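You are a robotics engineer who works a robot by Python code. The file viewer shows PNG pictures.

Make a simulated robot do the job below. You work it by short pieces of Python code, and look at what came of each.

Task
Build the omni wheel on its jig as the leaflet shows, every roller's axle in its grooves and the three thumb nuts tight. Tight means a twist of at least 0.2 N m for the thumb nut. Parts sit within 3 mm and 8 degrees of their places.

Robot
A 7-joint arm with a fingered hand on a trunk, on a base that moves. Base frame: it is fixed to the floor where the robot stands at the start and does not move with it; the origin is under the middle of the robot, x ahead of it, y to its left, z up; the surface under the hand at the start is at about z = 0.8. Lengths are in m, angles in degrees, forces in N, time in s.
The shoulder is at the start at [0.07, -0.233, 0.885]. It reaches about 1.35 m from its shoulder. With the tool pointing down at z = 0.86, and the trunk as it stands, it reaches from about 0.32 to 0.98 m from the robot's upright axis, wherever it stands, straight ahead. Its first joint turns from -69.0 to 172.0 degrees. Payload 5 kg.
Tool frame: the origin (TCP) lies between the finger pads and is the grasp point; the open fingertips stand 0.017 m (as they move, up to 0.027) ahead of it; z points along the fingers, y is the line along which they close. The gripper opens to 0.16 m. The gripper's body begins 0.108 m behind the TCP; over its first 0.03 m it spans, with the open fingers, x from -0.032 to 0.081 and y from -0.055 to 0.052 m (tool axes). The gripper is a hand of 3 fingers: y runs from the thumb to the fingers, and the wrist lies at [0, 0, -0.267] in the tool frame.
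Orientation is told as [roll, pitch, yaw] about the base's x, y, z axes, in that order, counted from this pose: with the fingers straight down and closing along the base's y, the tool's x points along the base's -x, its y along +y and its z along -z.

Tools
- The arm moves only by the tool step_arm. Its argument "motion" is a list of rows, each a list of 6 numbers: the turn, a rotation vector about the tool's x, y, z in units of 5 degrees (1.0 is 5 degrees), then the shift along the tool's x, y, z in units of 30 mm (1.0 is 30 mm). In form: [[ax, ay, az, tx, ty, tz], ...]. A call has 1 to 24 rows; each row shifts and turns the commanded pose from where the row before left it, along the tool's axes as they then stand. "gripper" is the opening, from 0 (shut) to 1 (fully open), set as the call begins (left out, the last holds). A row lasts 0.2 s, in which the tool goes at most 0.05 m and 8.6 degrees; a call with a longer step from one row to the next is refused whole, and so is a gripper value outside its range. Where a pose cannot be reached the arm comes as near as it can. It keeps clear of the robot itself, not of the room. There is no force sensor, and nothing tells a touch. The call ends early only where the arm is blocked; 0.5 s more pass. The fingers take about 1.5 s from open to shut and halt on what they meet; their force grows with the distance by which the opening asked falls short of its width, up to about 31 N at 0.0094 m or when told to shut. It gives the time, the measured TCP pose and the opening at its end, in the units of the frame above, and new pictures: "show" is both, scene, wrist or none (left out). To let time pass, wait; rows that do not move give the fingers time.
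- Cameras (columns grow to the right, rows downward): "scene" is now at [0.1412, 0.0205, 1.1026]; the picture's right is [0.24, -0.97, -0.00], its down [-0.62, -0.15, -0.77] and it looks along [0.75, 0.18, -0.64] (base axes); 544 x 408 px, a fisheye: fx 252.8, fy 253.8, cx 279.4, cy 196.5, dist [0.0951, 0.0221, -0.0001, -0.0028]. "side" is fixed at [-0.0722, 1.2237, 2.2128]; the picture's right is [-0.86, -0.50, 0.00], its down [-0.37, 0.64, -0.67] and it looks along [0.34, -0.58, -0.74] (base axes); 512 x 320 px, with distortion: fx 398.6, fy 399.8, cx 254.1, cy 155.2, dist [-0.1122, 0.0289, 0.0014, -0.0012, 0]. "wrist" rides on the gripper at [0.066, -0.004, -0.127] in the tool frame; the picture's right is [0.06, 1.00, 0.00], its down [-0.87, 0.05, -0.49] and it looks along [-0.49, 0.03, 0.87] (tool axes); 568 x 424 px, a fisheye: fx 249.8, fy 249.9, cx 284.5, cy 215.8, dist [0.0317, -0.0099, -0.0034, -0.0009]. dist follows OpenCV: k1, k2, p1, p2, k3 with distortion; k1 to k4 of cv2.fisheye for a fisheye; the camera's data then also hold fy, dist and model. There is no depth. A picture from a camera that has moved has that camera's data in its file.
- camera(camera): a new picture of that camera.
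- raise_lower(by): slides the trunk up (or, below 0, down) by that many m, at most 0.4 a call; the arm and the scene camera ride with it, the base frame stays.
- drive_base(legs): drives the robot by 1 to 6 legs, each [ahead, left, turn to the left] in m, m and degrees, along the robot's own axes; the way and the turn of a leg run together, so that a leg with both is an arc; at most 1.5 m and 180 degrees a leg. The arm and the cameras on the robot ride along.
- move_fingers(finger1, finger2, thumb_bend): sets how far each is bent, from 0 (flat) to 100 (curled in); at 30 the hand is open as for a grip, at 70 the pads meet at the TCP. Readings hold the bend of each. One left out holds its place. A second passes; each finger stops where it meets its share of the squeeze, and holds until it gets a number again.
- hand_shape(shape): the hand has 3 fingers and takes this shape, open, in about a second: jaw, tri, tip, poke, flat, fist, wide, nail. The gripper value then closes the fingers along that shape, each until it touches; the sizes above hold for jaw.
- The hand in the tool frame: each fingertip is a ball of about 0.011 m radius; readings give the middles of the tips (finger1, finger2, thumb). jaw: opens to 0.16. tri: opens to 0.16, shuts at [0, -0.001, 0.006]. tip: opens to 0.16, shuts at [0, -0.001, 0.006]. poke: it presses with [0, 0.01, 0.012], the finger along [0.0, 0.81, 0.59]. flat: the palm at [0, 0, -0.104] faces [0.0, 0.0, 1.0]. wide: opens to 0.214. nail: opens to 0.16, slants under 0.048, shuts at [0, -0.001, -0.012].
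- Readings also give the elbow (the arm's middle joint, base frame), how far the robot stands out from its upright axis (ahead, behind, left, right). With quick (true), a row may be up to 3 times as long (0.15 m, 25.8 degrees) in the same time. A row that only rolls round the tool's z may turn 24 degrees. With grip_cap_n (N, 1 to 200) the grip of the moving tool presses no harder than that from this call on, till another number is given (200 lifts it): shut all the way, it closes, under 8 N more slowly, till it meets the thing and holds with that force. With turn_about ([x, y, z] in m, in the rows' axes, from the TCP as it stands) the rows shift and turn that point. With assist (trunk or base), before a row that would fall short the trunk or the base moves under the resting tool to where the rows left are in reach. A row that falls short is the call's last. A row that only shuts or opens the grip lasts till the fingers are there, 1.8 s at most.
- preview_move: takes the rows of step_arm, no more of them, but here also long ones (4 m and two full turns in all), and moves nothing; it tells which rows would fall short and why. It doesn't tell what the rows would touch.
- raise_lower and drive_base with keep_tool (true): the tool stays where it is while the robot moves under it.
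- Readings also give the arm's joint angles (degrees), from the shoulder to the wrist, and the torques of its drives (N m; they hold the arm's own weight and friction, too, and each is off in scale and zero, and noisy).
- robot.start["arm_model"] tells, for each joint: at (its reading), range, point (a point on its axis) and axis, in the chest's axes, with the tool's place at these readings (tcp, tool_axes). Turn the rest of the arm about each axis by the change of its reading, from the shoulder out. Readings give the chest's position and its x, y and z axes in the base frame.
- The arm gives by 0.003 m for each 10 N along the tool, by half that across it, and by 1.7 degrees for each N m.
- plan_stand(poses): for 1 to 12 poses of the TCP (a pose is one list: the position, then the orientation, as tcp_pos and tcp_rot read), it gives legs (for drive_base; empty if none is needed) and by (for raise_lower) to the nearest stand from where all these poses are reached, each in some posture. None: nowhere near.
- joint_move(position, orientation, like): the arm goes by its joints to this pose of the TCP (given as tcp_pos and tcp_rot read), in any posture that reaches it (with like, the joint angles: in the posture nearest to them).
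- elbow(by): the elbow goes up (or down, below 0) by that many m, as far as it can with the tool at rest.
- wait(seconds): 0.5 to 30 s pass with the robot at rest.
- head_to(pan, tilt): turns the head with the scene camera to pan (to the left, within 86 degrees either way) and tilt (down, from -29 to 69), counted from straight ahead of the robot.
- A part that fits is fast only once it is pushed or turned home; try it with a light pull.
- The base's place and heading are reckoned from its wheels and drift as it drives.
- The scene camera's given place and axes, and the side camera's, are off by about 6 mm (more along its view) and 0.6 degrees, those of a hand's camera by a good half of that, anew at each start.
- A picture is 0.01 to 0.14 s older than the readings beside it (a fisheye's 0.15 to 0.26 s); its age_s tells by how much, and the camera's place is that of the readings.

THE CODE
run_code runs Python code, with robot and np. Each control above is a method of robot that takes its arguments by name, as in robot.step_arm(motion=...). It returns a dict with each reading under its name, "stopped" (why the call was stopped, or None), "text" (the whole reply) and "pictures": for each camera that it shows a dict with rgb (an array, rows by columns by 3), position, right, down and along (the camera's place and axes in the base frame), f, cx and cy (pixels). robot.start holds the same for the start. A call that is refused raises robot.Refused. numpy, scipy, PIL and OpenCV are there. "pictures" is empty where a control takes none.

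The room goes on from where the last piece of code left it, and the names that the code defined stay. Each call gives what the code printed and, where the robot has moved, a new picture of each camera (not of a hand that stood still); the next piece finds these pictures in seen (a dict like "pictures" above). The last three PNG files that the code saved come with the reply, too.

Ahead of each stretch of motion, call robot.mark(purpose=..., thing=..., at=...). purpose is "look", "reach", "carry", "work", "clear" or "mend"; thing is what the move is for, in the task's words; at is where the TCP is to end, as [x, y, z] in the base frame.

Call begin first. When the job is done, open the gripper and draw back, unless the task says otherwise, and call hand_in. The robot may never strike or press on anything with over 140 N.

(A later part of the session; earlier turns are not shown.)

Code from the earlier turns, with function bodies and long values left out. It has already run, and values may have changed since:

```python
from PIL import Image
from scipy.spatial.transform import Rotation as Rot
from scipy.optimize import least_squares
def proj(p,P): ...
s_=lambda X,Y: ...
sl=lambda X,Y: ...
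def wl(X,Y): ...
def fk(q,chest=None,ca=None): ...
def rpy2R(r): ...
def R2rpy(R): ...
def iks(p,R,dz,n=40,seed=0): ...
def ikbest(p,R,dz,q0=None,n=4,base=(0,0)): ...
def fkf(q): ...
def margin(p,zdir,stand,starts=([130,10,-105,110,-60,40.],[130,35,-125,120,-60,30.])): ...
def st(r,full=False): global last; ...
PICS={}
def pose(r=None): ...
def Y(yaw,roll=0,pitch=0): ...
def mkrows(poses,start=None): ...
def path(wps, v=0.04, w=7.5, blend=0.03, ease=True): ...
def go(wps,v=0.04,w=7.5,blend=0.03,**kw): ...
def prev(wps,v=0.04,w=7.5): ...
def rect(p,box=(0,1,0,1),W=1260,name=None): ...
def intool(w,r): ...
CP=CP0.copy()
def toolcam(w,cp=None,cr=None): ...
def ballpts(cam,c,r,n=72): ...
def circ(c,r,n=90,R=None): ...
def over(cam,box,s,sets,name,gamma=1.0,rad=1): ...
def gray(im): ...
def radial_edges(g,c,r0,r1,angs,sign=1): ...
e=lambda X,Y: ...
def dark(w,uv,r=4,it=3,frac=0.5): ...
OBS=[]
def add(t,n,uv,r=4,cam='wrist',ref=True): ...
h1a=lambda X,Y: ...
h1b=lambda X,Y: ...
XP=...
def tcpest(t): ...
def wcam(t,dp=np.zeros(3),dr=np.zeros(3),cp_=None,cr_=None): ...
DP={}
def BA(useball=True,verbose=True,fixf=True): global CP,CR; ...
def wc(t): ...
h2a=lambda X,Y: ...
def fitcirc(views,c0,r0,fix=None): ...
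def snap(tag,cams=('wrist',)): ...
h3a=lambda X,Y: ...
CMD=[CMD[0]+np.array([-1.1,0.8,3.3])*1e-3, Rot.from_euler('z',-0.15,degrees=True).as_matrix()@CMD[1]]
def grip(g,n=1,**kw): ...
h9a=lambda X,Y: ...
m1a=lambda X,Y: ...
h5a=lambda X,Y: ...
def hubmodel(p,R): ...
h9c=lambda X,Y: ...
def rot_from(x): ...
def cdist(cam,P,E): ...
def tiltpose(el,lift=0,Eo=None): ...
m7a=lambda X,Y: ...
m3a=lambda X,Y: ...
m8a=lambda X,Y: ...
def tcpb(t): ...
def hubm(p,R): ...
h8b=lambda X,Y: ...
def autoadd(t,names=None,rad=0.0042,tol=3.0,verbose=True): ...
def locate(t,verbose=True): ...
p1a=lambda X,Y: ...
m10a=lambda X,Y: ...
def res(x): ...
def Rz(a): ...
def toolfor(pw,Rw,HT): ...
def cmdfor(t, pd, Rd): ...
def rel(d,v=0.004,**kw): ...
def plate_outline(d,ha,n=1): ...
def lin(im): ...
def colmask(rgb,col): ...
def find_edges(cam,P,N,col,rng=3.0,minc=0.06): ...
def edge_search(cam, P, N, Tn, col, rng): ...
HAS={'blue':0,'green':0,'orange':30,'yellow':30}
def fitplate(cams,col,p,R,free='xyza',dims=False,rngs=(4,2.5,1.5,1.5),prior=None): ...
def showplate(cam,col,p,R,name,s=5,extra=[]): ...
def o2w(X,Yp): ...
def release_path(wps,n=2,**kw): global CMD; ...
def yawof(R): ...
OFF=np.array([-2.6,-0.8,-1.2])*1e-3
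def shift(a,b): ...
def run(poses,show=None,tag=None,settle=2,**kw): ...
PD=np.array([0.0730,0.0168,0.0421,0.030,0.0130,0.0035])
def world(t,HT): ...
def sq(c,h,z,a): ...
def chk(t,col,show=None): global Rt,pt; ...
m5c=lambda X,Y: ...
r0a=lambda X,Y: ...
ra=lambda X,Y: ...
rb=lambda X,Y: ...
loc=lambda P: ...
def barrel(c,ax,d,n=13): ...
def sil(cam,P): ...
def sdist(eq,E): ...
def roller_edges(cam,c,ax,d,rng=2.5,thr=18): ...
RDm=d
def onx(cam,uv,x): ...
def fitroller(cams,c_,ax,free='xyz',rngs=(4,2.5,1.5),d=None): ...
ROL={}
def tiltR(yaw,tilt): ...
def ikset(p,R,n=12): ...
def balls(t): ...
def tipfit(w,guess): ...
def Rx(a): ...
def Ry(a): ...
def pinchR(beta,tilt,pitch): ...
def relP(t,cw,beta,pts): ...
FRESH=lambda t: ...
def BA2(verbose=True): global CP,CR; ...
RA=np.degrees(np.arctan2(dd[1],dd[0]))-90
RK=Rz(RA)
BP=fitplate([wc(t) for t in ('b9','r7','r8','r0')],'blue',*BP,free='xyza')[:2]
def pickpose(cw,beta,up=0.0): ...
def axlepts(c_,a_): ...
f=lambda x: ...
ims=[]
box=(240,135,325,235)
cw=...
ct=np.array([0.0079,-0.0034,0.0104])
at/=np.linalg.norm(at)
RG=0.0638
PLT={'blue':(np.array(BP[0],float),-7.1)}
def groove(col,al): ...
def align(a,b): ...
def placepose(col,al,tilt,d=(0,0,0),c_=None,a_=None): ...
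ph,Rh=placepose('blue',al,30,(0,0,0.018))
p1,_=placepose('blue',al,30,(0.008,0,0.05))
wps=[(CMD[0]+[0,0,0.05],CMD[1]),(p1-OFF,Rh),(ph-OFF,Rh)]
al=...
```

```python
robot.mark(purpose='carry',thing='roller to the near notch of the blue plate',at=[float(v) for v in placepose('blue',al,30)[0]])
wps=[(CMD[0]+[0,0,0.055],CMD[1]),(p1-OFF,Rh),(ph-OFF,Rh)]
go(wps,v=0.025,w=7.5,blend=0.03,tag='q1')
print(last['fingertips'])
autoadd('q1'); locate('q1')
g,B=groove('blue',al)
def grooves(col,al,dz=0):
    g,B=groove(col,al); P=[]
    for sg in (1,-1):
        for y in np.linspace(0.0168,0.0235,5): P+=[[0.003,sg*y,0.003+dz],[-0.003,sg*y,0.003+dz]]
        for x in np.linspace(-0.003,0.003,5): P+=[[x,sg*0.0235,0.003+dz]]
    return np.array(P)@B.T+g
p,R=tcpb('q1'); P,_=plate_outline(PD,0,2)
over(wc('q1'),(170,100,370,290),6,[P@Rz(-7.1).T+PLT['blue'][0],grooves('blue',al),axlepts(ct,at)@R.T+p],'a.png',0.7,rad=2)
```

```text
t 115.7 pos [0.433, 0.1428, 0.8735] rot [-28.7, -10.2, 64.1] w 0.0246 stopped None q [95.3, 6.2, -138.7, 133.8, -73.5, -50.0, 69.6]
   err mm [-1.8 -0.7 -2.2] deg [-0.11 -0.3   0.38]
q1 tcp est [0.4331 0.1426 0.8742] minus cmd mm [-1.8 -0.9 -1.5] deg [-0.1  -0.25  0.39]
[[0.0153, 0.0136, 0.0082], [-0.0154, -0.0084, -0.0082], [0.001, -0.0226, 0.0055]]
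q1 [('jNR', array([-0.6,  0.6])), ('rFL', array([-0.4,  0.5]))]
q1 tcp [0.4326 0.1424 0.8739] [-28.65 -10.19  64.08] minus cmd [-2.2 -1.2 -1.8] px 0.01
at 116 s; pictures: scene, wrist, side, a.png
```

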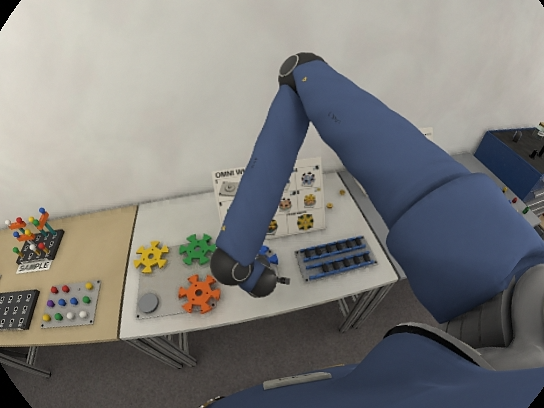

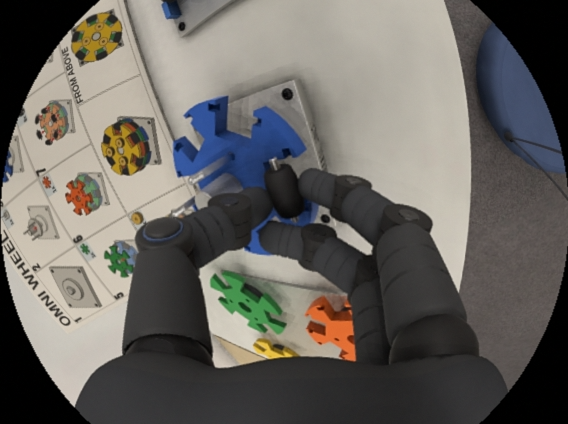

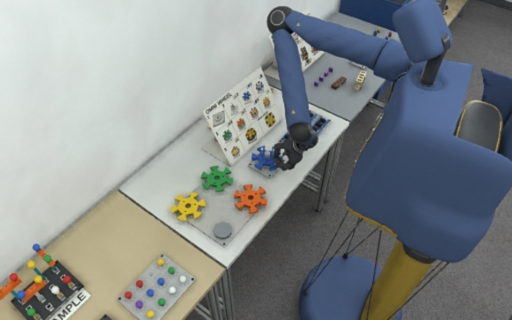

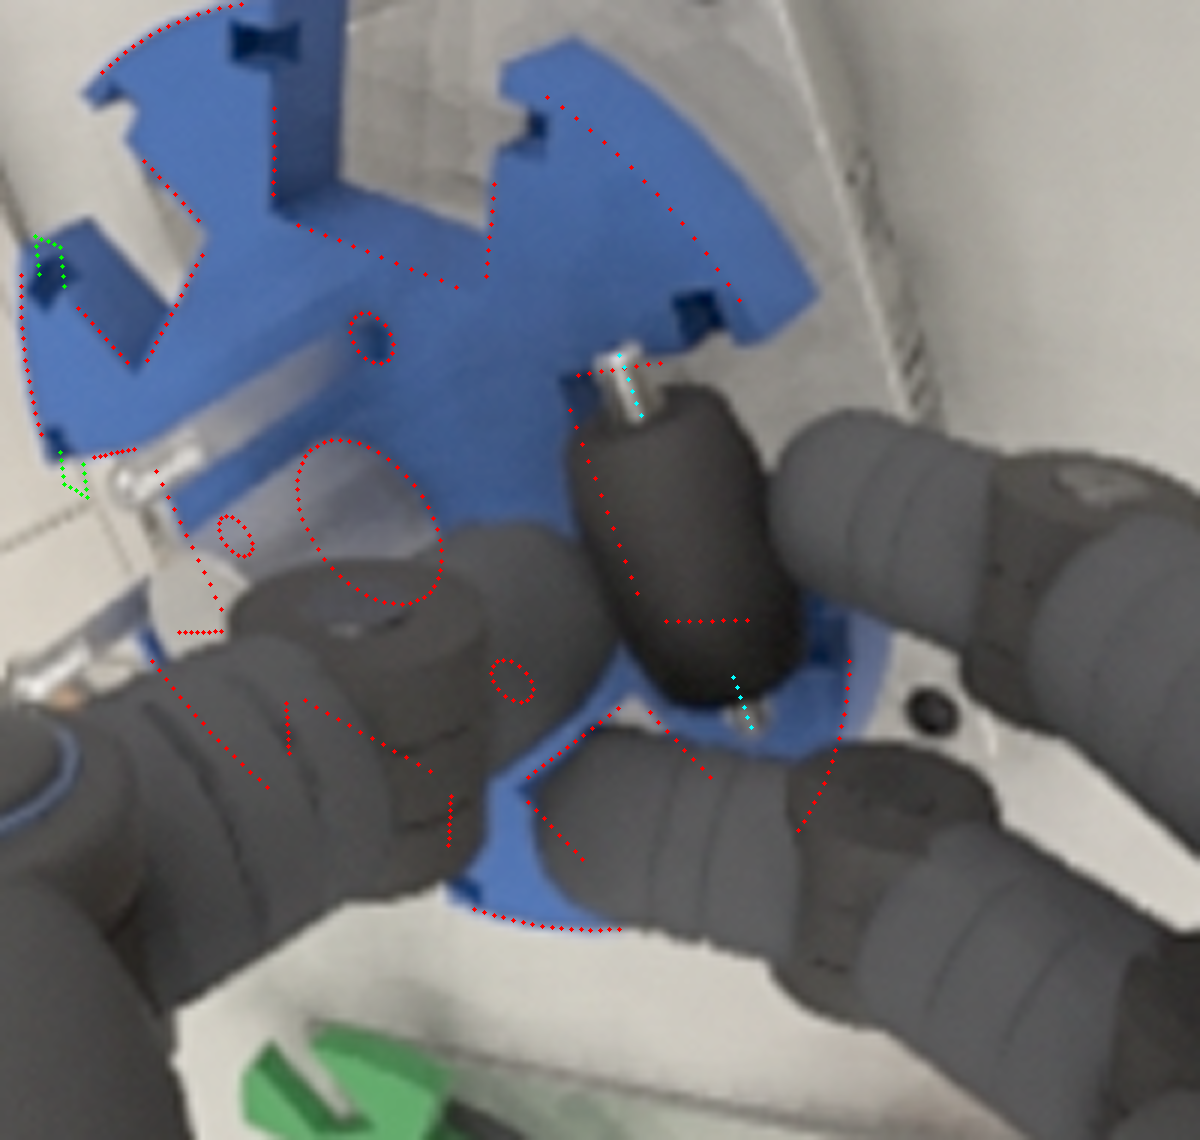

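```python
al=172.9
def platecam(t,col,verbose=True):
    # refine the tool pose of picture t by screws and the plate's edges
    c,ang=PLT[col]; P,N=plate_outline(PD,HAS[col]); Rp=Rz(ang); W=P@Rp.T+c; Tn=np.cross([0,0,1.],N)
    ob=[o for o in OBS if o[0]==t and o[2] in XP and o[2][0]=='j']; d0=DP.get(t,np.zeros(6))
    for rng in (2.5,1.5,1.5):
        e,n,ok=edge_search(wcam(t,d0[:3],d0[3:]),W,N@Rp.T,Tn@Rp.T,col,rng)
        def res(d):
            cam=wcam(t,d[:3],d[3:]); return np.r_[((proj(cam,W)-e)*n).sum(1)[ok]/0.35,np.ravel([proj(cam,XP[o[2]])[0]-o[3] for o in ob])/0.3,d[:3]/0.001,d[3:]/np.radians([0.15,0.15,0.2])]
        s=least_squares(res,d0,x_scale=1e-3,loss='cauchy',f_scale=1.5); d0=s.x
    DP[t]=d0; p,R=tcpb(t)
    if verbose: print(t,'tcp',p,np.round(R2rpy(R),2),'minus cmd',np.round((p-PICS[t]['cmd'][0])*1e3,1),'n',ok.sum(),'med px',np.round(np.median(np.abs(s.fun[:ok.sum()]))*.35,2))
    return p,R
def relgroove(t,col,al,c_=None,a_=None):
    c_=ct if c_ is None else c_; a_=at if a_ is None else a_
    p,R=tcpb(t); g,B=groove(col,al); d=(p+R@c_-g)@B; a=(R@a_)@B; a=a*np.sign(a[1])
    print(t,'roller - groove (out, along, up) mm',np.round(d*1e3,2),'yaw',round(np.degrees(-a[0]),2),'pitch',round(np.degrees(a[2]),2)); return d,a
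relgroove('q1','blue',al); platecam('q1','blue'); relgroove('q1','blue',al)
cam=toolcam(PICS['q1']['wrist'])
for fr in ('xy','xyab','xyzab'):
    c4,a4,med,n=fitroller([cam],ct,at,free=fr); print(fr,np.round(c4*1e3,2),np.round(a4,3),round(med,2),n)
def showplace(t,col,al,name='a.png',box=(250,135,335,235),s=11,extra=[]):
    p,R=tcpb(t); P,_=plate_outline(PD,HAS[col],3); c,ang=PLT[col]
    e1=np.cross(at,[0,0,1.]); e1/=np.linalg.norm(e1); e2=np.cross(at,e1); a=np.linspace(0,2*np.pi,16,endpoint=False)
    stubs=np.vstack([ct+at*x+0.0022*(np.cos(a)[:,None]*e1+np.sin(a)[:,None]*e2) for x in (-0.0227,-0.0157,0.0227)])
    V,_=sil(toolcam(PICS[t]['wrist']),barrel(ct,at,RDm))
    return over(wc(t),box,s,[P@Rz(ang).T+c,grooves(col,al),stubs@R.T+p,V]+extra,name,0.65,rad=2)
showplace('q1','blue',al)
```

```text
q1 roller - groove (out, along, up) mm [-0.52  0.29 17.42] yaw 0.37 pitch 0.07
q1 tcp [0.433  0.1431 0.8735] [-28.56 -10.06  63.78] minus cmd [-1.9 -0.4 -2.2] n 77 med px 0.13
q1 roller - groove (out, along, up) mm [-0.71 -0.43 17.04] yaw 0.09 pitch 0.16
xy [ 8.44 -3.6  10.4 ] [-0.929  0.369 -0.01 ] 0.32 57
xyab [ 7.95 -3.42 10.4 ] [-0.921  0.353  0.164] 0.22 54
xyzab [ 7.29 -3.46 12.57] [-0.925  0.38   0.002] 0.25 55
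at 116 s; pictures: a.png
```

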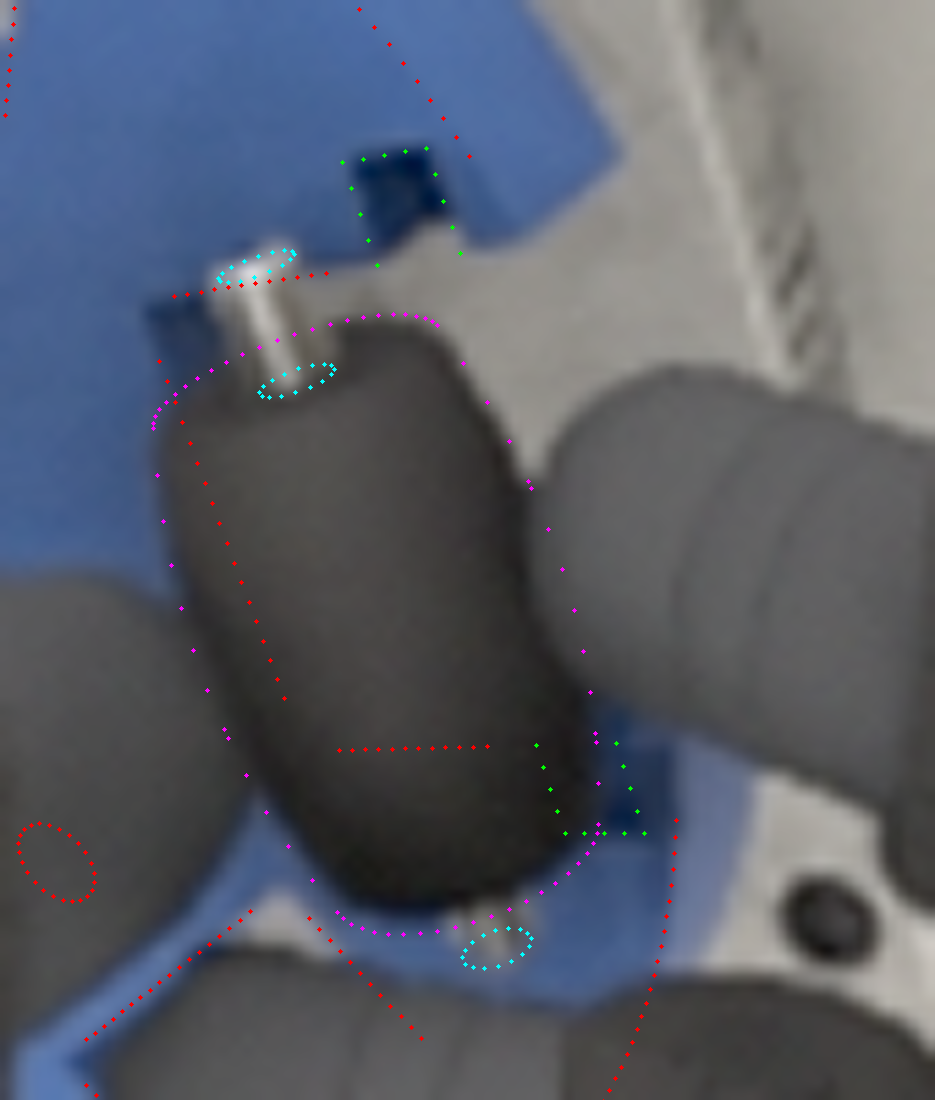

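```python
ct=ct+[-0.0001,-0.0002,0]
RG=0.0641
robot.mark(purpose='carry',thing='roller to the near notch of the blue plate',at=[float(v) for v in placepose('blue',al,30)[0]])
d,a=relgroove('q1','blue',al); g,B=groove('blue',al)
tgt=np.array([0,0.0001,0.0068]); dl=tgt-d
go([(CMD[0]+B@(dl*[1,1,0.3]),CMD[1]),(CMD[0]+B@dl,CMD[1])],v=0.005,blend=0.002,tag='q2')
autoadd('q2'); locate('q2'); platecam('q2','blue'); relgroove('q2','blue',al); showplace('q2','blue',al); print(last['fingertips'])
```

```text
q1 roller - groove (out, along, up) mm [-1.2  -0.45 17.15] yaw 0.09 pitch 0.16
t 117.0 pos [0.4314, 0.1422, 0.8637] rot [-28.6, -10.2, 64.1] w 0.0246 stopped None q [94.2, 6.2, -139.1, 133.1, -73.3, -50.9, 69.4]
   err mm [-2.2 -0.9 -1.6] deg [-0.07 -0.21  0.4 ]
q2 tcp est [0.4319 0.1426 0.8636] minus cmd mm [-1.7 -0.5 -1.7] deg [-0.03 -0.25  0.31]
q2 [('jNR', array([0.4, 0.6])), ('rFL', array([0.9, 0.7]))]
q2 tcp [0.4315 0.1421 0.8646] [-28.65 -10.22  63.98] minus cmd [-2.1 -1.  -0.8] px 0.06
q2 tcp [0.4315 0.1426 0.8644] [-28.57 -10.23  63.93] minus cmd [-2.  -0.6 -0.9] n 84 med px 0.17
q2 roller - groove (out, along, up) mm [0.1  0.21 8.05] yaw 0.24 pitch 0.0
[[0.0153, 0.0136, 0.0082], [-0.0154, -0.0084, -0.0082], [0.001, -0.0226, 0.0055]]
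at 117 s; pictures: scene, wrist, side, a.png
```

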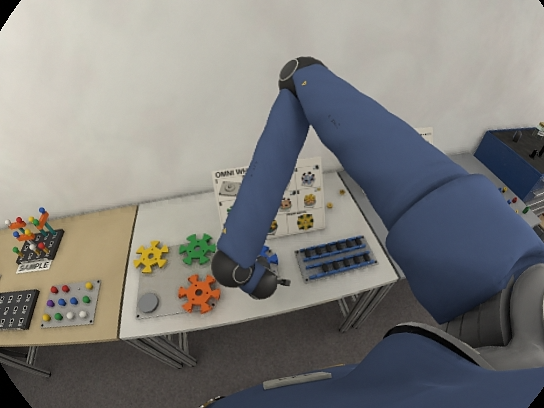

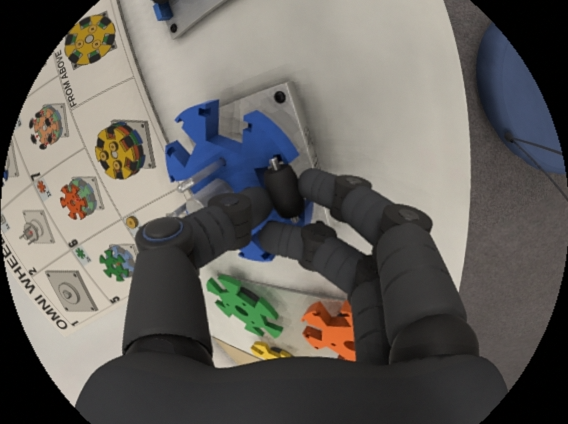

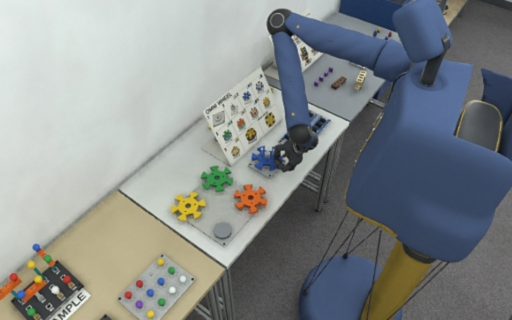

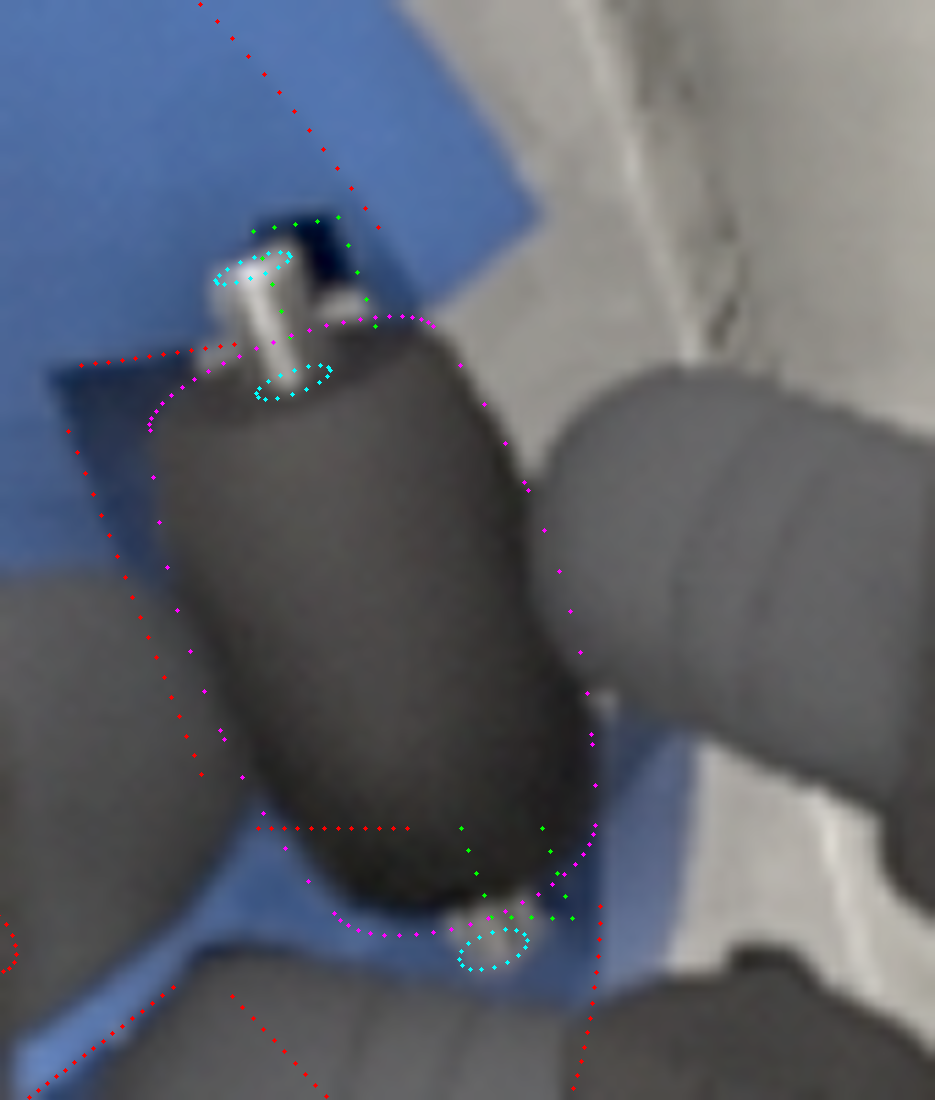

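```python
rel(B@np.array([-0.0001,-0.0001,-0.0074]),v=0.003,tag='q3')
autoadd('q3'); locate('q3'); platecam('q3','blue'); relgroove('q3','blue',al); showplace('q3','blue',al); print(last['fingertips'])
```

```text
t 118.7 pos [0.4309, 0.1423, 0.8563] rot [-28.6, -10.2, 64.0] w 0.0247 stopped None q [93.4, 6.3, -139.4, 132.3, -73.0, -51.5, 68.8]
   err mm [-2.8 -0.9 -1.6] deg [-0.07 -0.21  0.3 ]
q3 tcp est [0.4316 0.1426 0.8562] minus cmd mm [-2.1 -0.7 -1.7] deg [-0.08 -0.21  0.33]
q3 [('jNR', array([-0.2,  0.9])), ('rFL', array([-0.1,  0.7]))]
q3 tcp [0.4313 0.1421 0.8561] [-28.6  -10.19  64.  ] minus cmd [-2.4 -1.2 -1.8] px 0.01
q3 tcp [0.4312 0.1434 0.8558] [-28.55 -10.21  63.28] minus cmd [-2.5  0.2 -2.1] n 78 med px 0.14
q3 roller - groove (out, along, up) mm [ 0.7  -0.49 -0.52] yaw -0.41 pitch 0.02
[[0.0154, 0.013, 0.0071], [-0.0154, -0.0084, -0.0082], [-0.0001, -0.0241, 0.0054]]
at 119 s; pictures: scene, wrist, side, a.png
```

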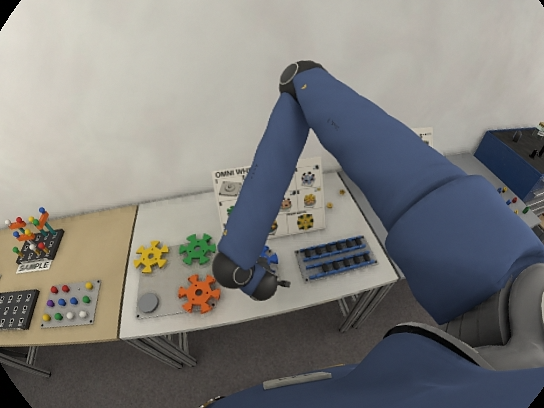

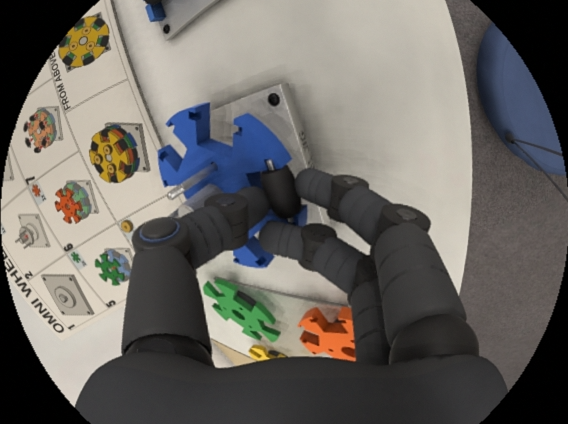

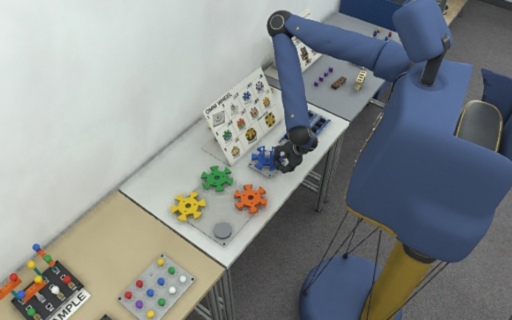

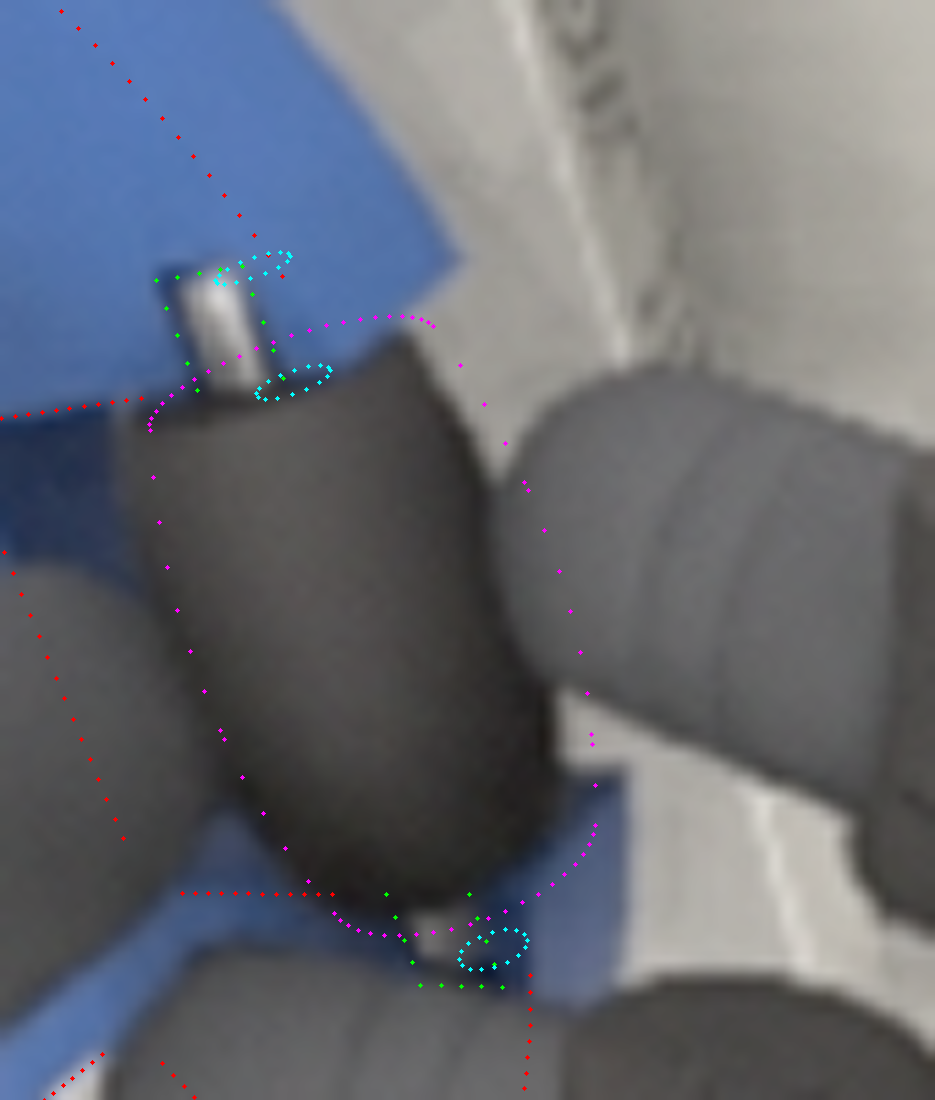

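```python
robot.mark(purpose='clear',thing='roller in the near notch of the blue plate',at=[float(v) for v in CMD[0]+OFF+[0,0,0.05]])
st(robot.move_fingers(finger1=61)); print(last['fingertips'])
snap('q4'); autoadd('q4'); locate('q4'); platecam('q4','blue'); relgroove('q4','blue',al); showplace('q4','blue',al)
```

```text
t 120.0 pos [0.4308, 0.1425, 0.8562] rot [-28.6, -10.2, 64.0] w 0.0357 stopped None q [93.4, 6.3, -139.4, 132.3, -73.0, -51.5, 68.8]
[[0.0149, 0.0257, 0.0081], [-0.0148, -0.0074, -0.0072], [0.0001, -0.0244, 0.0056]]
q4 tcp est [0.4315 0.1428 0.8563] minus cmd mm [-2.2 -0.5 -1.6] deg [-0.08 -0.22  0.34]
q4 [('jNR', array([0.1, 0.7])), ('rFL', array([0.1, 0.6]))]
q4 tcp [0.4313 0.1423 0.8564] [-28.62 -10.19  64.02] minus cmd [-2.4 -1.  -1.6] px 0.01
q4 tcp [0.432  0.1429 0.856 ] [-28.63 -10.2   63.63] minus cmd [-1.7 -0.3 -1.9] n 79 med px 0.14
q4 roller - groove (out, along, up) mm [-0.26 -0.17 -0.32] yaw -0.08 pitch 0.05
at 120 s; pictures: scene, wrist, side, a.png
```

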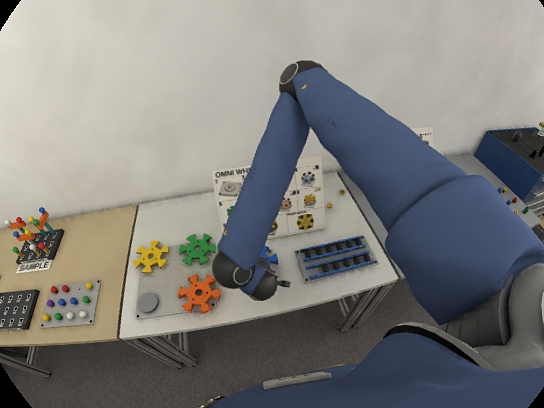

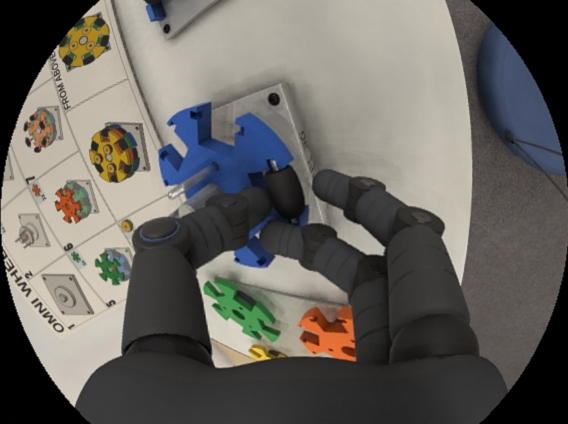

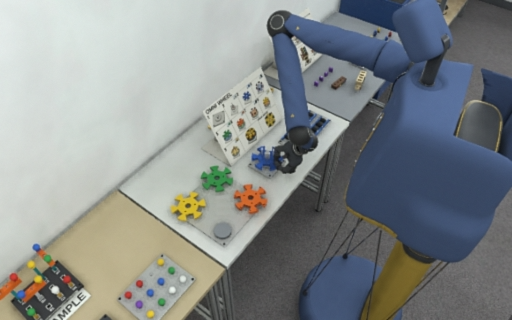

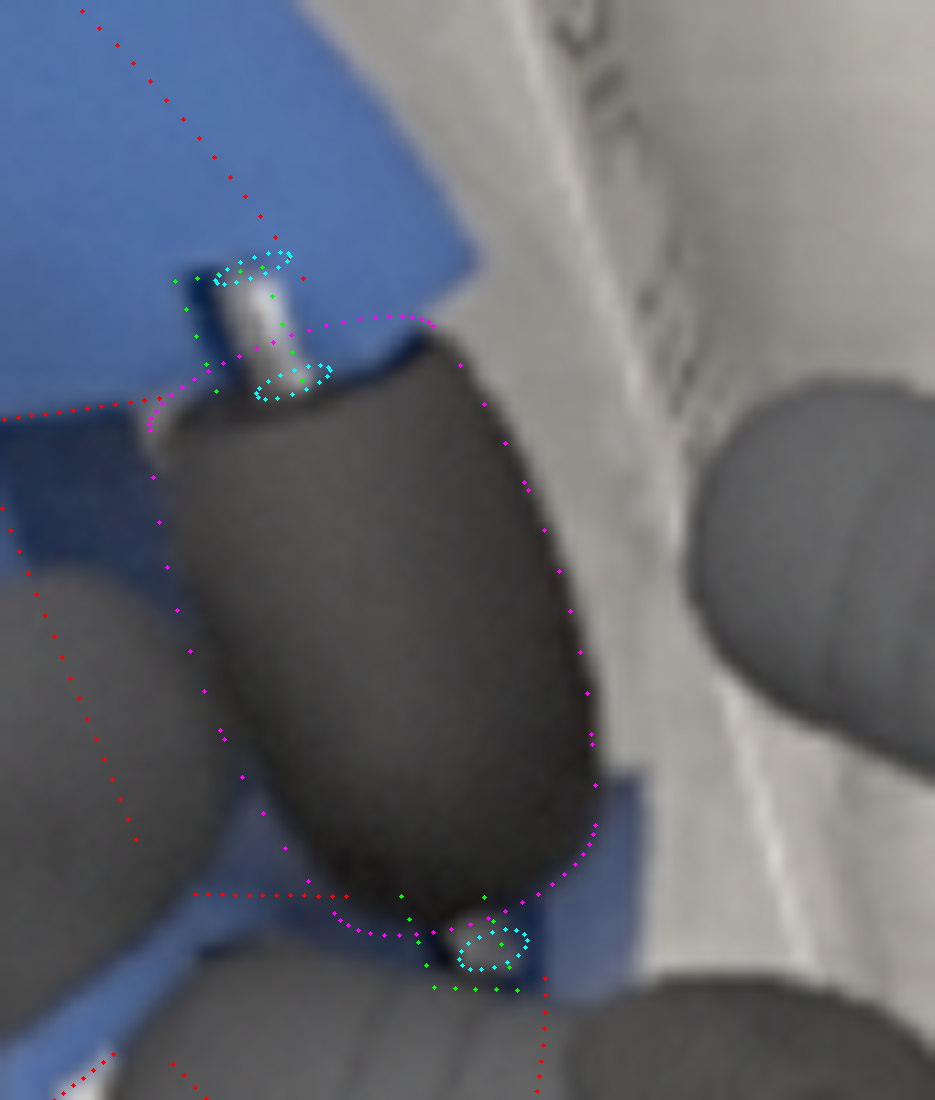

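```python
print({k:v for k,v in last.items() if 'bend' in k or 'finger' in k})
OFFP=tcpb('r10')[0]-PICS['r10']['cmd'][0]; print(OFFP, tcpb('r13')[0]-PICS['r13']['cmd'][0])
OFFP=np.array([-0.0013,-0.0017,-0.0016])
def topick(row,i,beta,tag,via=None,zsafe=0.05):
    global cw,BETA
    cw=np.array(ROL[row,i]); BETA=beta
    p,R=pickpose(cw,beta,0.011)
    robot.mark(purpose='clear',thing='roller set in its grooves',at=[float(v) for v in CMD[0]+OFF+[0,0,zsafe]])
    top=CMD[0]+[0,0,zsafe]
    ps=path([(top,CMD[1])]+(via or [])+[(np.r_[(p-OFFP)[:2],0.895],R),(p-OFFP,R)],v=0.03,w=8.0,blend=0.025)
    ps=[(CMD[0]+[0,0,0.004],CMD[1])]+ps
    robot.mark(purpose='reach',thing='next roller in the rack',at=[float(v) for v in pickpose(cw,beta)[0]])
    print(len(ps),'rows'); run(ps)
    st(robot.move_fingers(thumb_bend=65.3,finger2=79,finger1=61.5)); print(last['fingertips'])
    snap(tag); return hoverfit(tag)
def hoverfit(tag):
    global cw
    autoadd(tag); locate(tag)
    c_,a_,med,n=fitroller([wc(tag)],cw,RK[:,0],free='xy'); print('roller',np.round((c_-cw)@RK*1e3,1),round(med,2),n)
    p,R=tcpb(tag); print('tips rel roller',relP(tag,c_,BETA,PICS[tag]['r']['fingertips']).tolist())
    over(wc(tag),(200,110,380,270),6,[sil(wc(tag),barrel(c_,a_,RDm))[0],axlepts(c_,a_)],'a.png',0.65,rad=2)
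    return c_
cf=topick(0,1,RA+90,'s1')
```

```text
{'bend': [62.0, 79.0, 64.0], 'fingertips': [[0.0149, 0.0257, 0.0081], [-0.0148, -0.0074, -0.0072], [0.0001, -0.0244, 0.0056]]}
[-0.0009 -0.0021 -0.0008] [-0.0012 -0.0016 -0.0011]
17 rows
t 123.9 pos [0.4124, -0.1011, 0.8392] rot [-2.9, -0.9, -27.5] w 0.0381 stopped None q [89.0, 55.8, -122.9, 125.4, -65.1, -20.3, 93.5]
   err mm [-2.  -0.3 -1.3] deg [-0.01  0.21  0.32]
t 124.8 pos [0.4125, -0.1006, 0.8393] rot [-2.9, -1.0, -27.5] w 0.0381 stopped None q [89.0, 55.8, -122.9, 125.4, -65.0, -20.4, 93.4]
[[0.0155, 0.0279, 0.0067], [-0.0148, -0.0074, -0.0072], [0.0004, -0.022, 0.0048]]
s1 tcp est [ 0.4124 -0.1013  0.8393] minus cmd mm [-1.9 -0.5 -1.1] deg [-0.07  0.12  0.28]
s1 [('jFR', array([ 0.5, -0.6])), ('jNR', array([ 0.5, -0.5])), ('rNL', array([ 0.5, -0.9]))]
s1 tcp [ 0.4124 -0.1017  0.8393] [ -2.92  -1.03 -27.56] minus cmd [-2.  -0.9 -1.1] px 0.13
roller [-0.3 -0.8  0. ] 0.25 66
tips rel roller [[2.9, 31.9, 12.3], [18.6, -11.1, 28.5], [-0.8, -19.9, 17.0]]
at 125 s; pictures: scene, wrist, side, a.png
```

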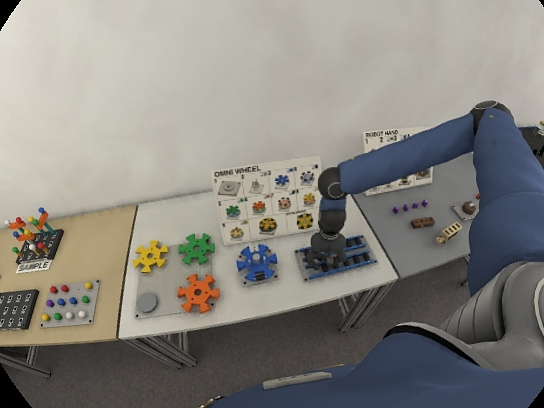

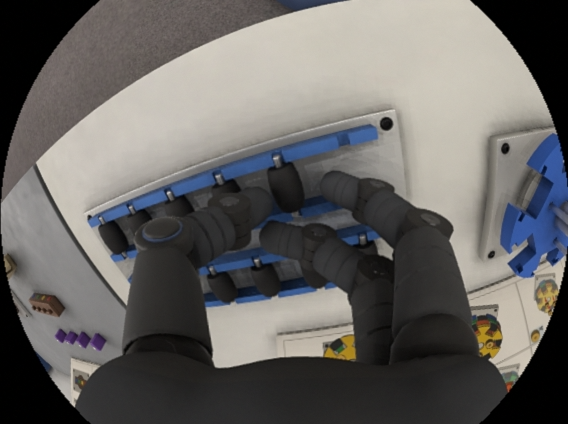

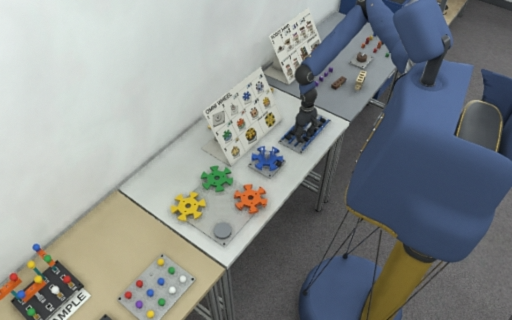

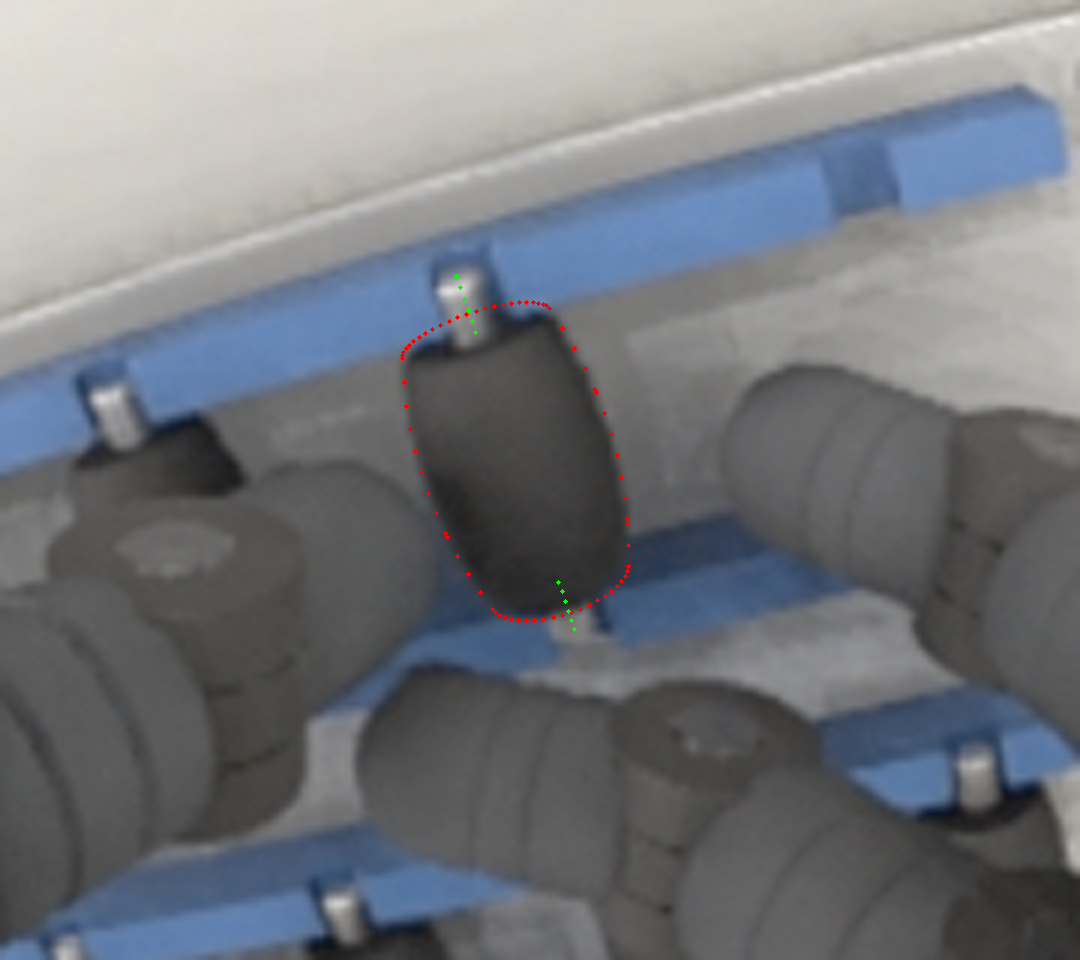

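```python
CIN=np.array([0.0079,-0.0014,0.0098])
def pick(tagh,c_,tag):
    p,R=tcpb(tagh); dl=(c_-R@CIN)-p; print('move mm',np.round(dl*1e3,1))
    assert np.abs(dl[:2]).max()<0.004 and -0.014<dl[2]<-0.008
    go([(CMD[0]+dl*[1,1,0.35],CMD[1]),(CMD[0]+dl,CMD[1])],v=0.005,blend=0.002)
    st(robot.move_fingers(finger1=70)); print(last['fingertips'],last['bend'])
    snap(tag); autoadd(tag); locate(tag)
    print('tips rel roller',relP(tag,c_,BETA,PICS[tag]['r']['fingertips']).tolist())
    p,R=tcpb(tag); ci=R.T@(c_-p); ai=R.T@RK[:,0]; ai=ai*-np.sign(ai[0]); print('in hand',np.round(ci*1e3,1),np.round(ai,3))
    over(wc(tag),(225,125,345,245),8,[sil(wc(tag),barrel(c_,RK[:,0],RDm))[0],axlepts(c_,RK[:,0])],'a.png',0.65,rad=2)
    return ci,ai
ci,ai=pick('s1',cf,'s2')
```

```text
move mm [  0.2  -1.7 -10.8]
t 126.1 pos [0.4125, -0.1031, 0.8283] rot [-2.9, -1.0, -27.5] w 0.0371 stopped None q [87.9, 55.7, -122.9, 124.4, -64.2, -20.9, 92.5]
   err mm [-2.1 -0.6 -1.3] deg [-0.05  0.12  0.32]
t 127.5 pos [0.4128, -0.1033, 0.8284] rot [-2.9, -1.0, -27.7] w 0.0272 stopped None q [87.9, 55.7, -122.9, 124.4, -64.2, -20.9, 92.4]
[[0.0146, 0.0169, 0.0079], [-0.0148, -0.0074, -0.0072], [0.0002, -0.0217, 0.0034]] [66.0, 79.0, 64.0]
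s2 tcp est [ 0.4133 -0.1034  0.8287] minus cmd mm [-1.3 -0.9 -0.9] deg [-0.1   0.11  0.17]
s2 [('jFR', array([-0.2, -0.2])), ('jNR', array([-0.2, -0.2])), ('rNL', array([-0.7, -0.7]))]
s2 tcp [ 0.4138 -0.103   0.8288] [ -2.96  -1.05 -27.61] minus cmd [-0.8 -0.5 -0.9] px 0.17
tips rel roller [[1.5, 20.1, 1.1], [20.3, -12.2, 18.0], [1.1, -20.8, 7.8]]
in hand [ 8.8 -2.3 10.1] [-0.934  0.358 -0.001]
at 128 s; pictures: scene, wrist, side, a.png
```

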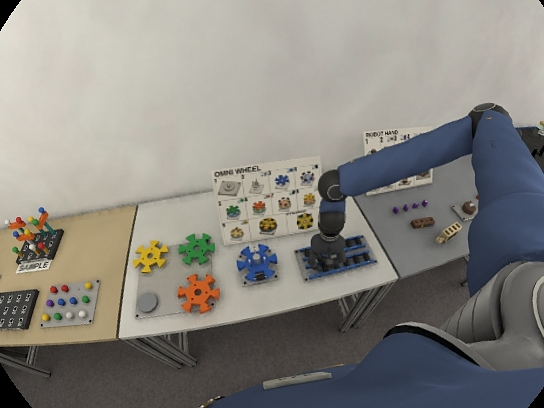

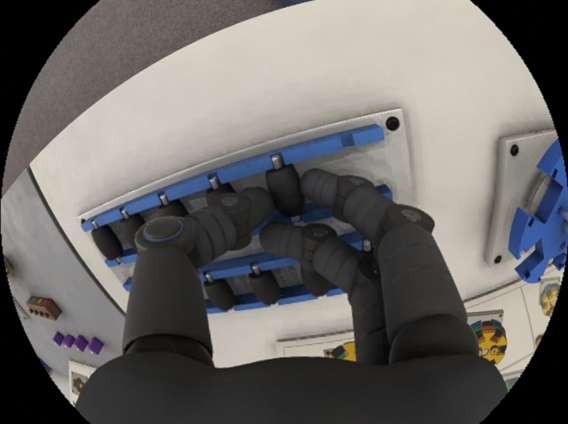

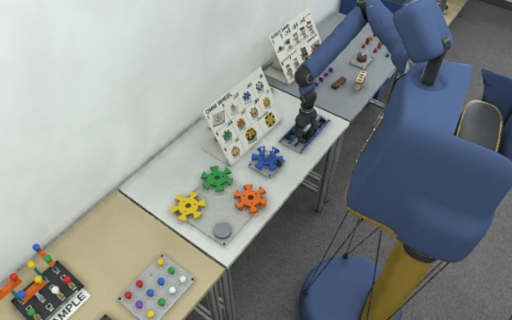

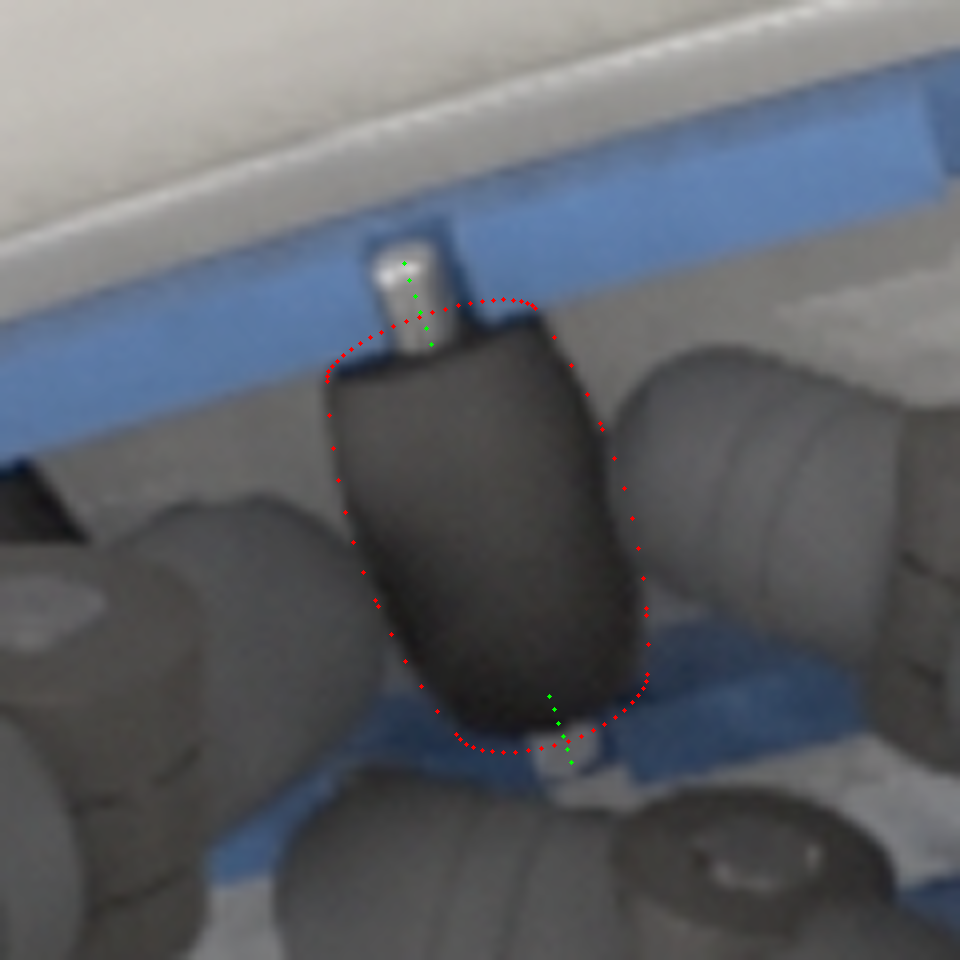

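```python
al=52.9
robot.mark(purpose='carry',thing='roller to the far left notch of the blue plate',at=[float(v) for v in placepose('blue',al,30)[0]])
rel([0,0,0.012],v=0.005,tag='s3'); print(last['fingertips'],last['bend'])
def heldfit(t,ci,ai,name='a.png'):
    cam=toolcam(PICS[t]['wrist'])
    c4,a4,med,n=fitroller([cam],ci+[-0.0007,-0.001,0.002],ai,free='xyzab'); print('free fit',np.round(c4*1e3,2),np.round(a4,3),round(med,2),n)
    c5,a5,med,n=fitroller([cam],np.r_[c4[:2],ci[2]+0.0024],ai,free='xy'); print('xy fit',np.round(c5*1e3,2),round(med,2),n)
    los=(c5-CP)/(c5-CP)[2]; c6=c5-los*0.0020; print('->',np.round(c6*1e3,2))
    if name: showheld(t,c6,ai,name)
    return c6
def stubpts(c_,a_):
    e1=np.cross(a_,[0,0,1.]); e1/=np.linalg.norm(e1); e2=np.cross(a_,e1); a=np.linspace(0,2*np.pi,16,endpoint=False)
    return np.vstack([c_+a_*x+0.0022*(np.cos(a)[:,None]*e1+np.sin(a)[:,None]*e2) for x in (-0.0227,-0.0157,0.0227)])
def showheld(t,c_,a_,name='a.png'):
    cam=toolcam(PICS[t]['wrist']); return over(cam,(250,140,325,232),11,[stubpts(c_,a_),sil(cam,barrel(c_,a_,RDm))[0]],name,0.65,rad=2)
print('first roller:'); heldfit('q1',np.array([0.008,-0.0019,0.0098]),at,None); print(ct)
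ct=heldfit('s3',ci,ai); at=ai
```

```text
t 129.7 pos [0.4132, -0.1033, 0.8413] rot [-2.8, -1.1, -27.5] w 0.0205 stopped None q [88.8, 56.2, -122.4, 125.3, -65.3, -20.3, 93.0]
   err mm [-1.4 -0.8 -0.3] deg [-0.01 -0.01  0.32]
s3 tcp est [ 0.4133 -0.1037  0.8408] minus cmd mm [-1.3 -1.2 -0.9] deg [-0.01  0.01  0.24]
[[0.0152, 0.0109, 0.0058], [-0.0148, -0.0074, -0.0072], [-0.0003, -0.0218, 0.0043]] [70.0, 79.0, 65.0]
first roller:
free fit [ 7.27 -3.45 12.53] [-0.925  0.379  0.02 ] 0.26 55
xy fit [ 7.53 -3.48 12.2 ] 0.3 57
-> [ 8.4  -3.53 10.2 ]
[ 0.0078 -0.0036  0.0104]
free fit [11.29 -0.46 11.49] [-0.898  0.432 -0.087] 0.17 44
xy fit [10.7  -1.02 12.48] 0.55 44
-> [11.52 -1.1  10.48]
at 130 s; pictures: scene, wrist, side, a.png
```

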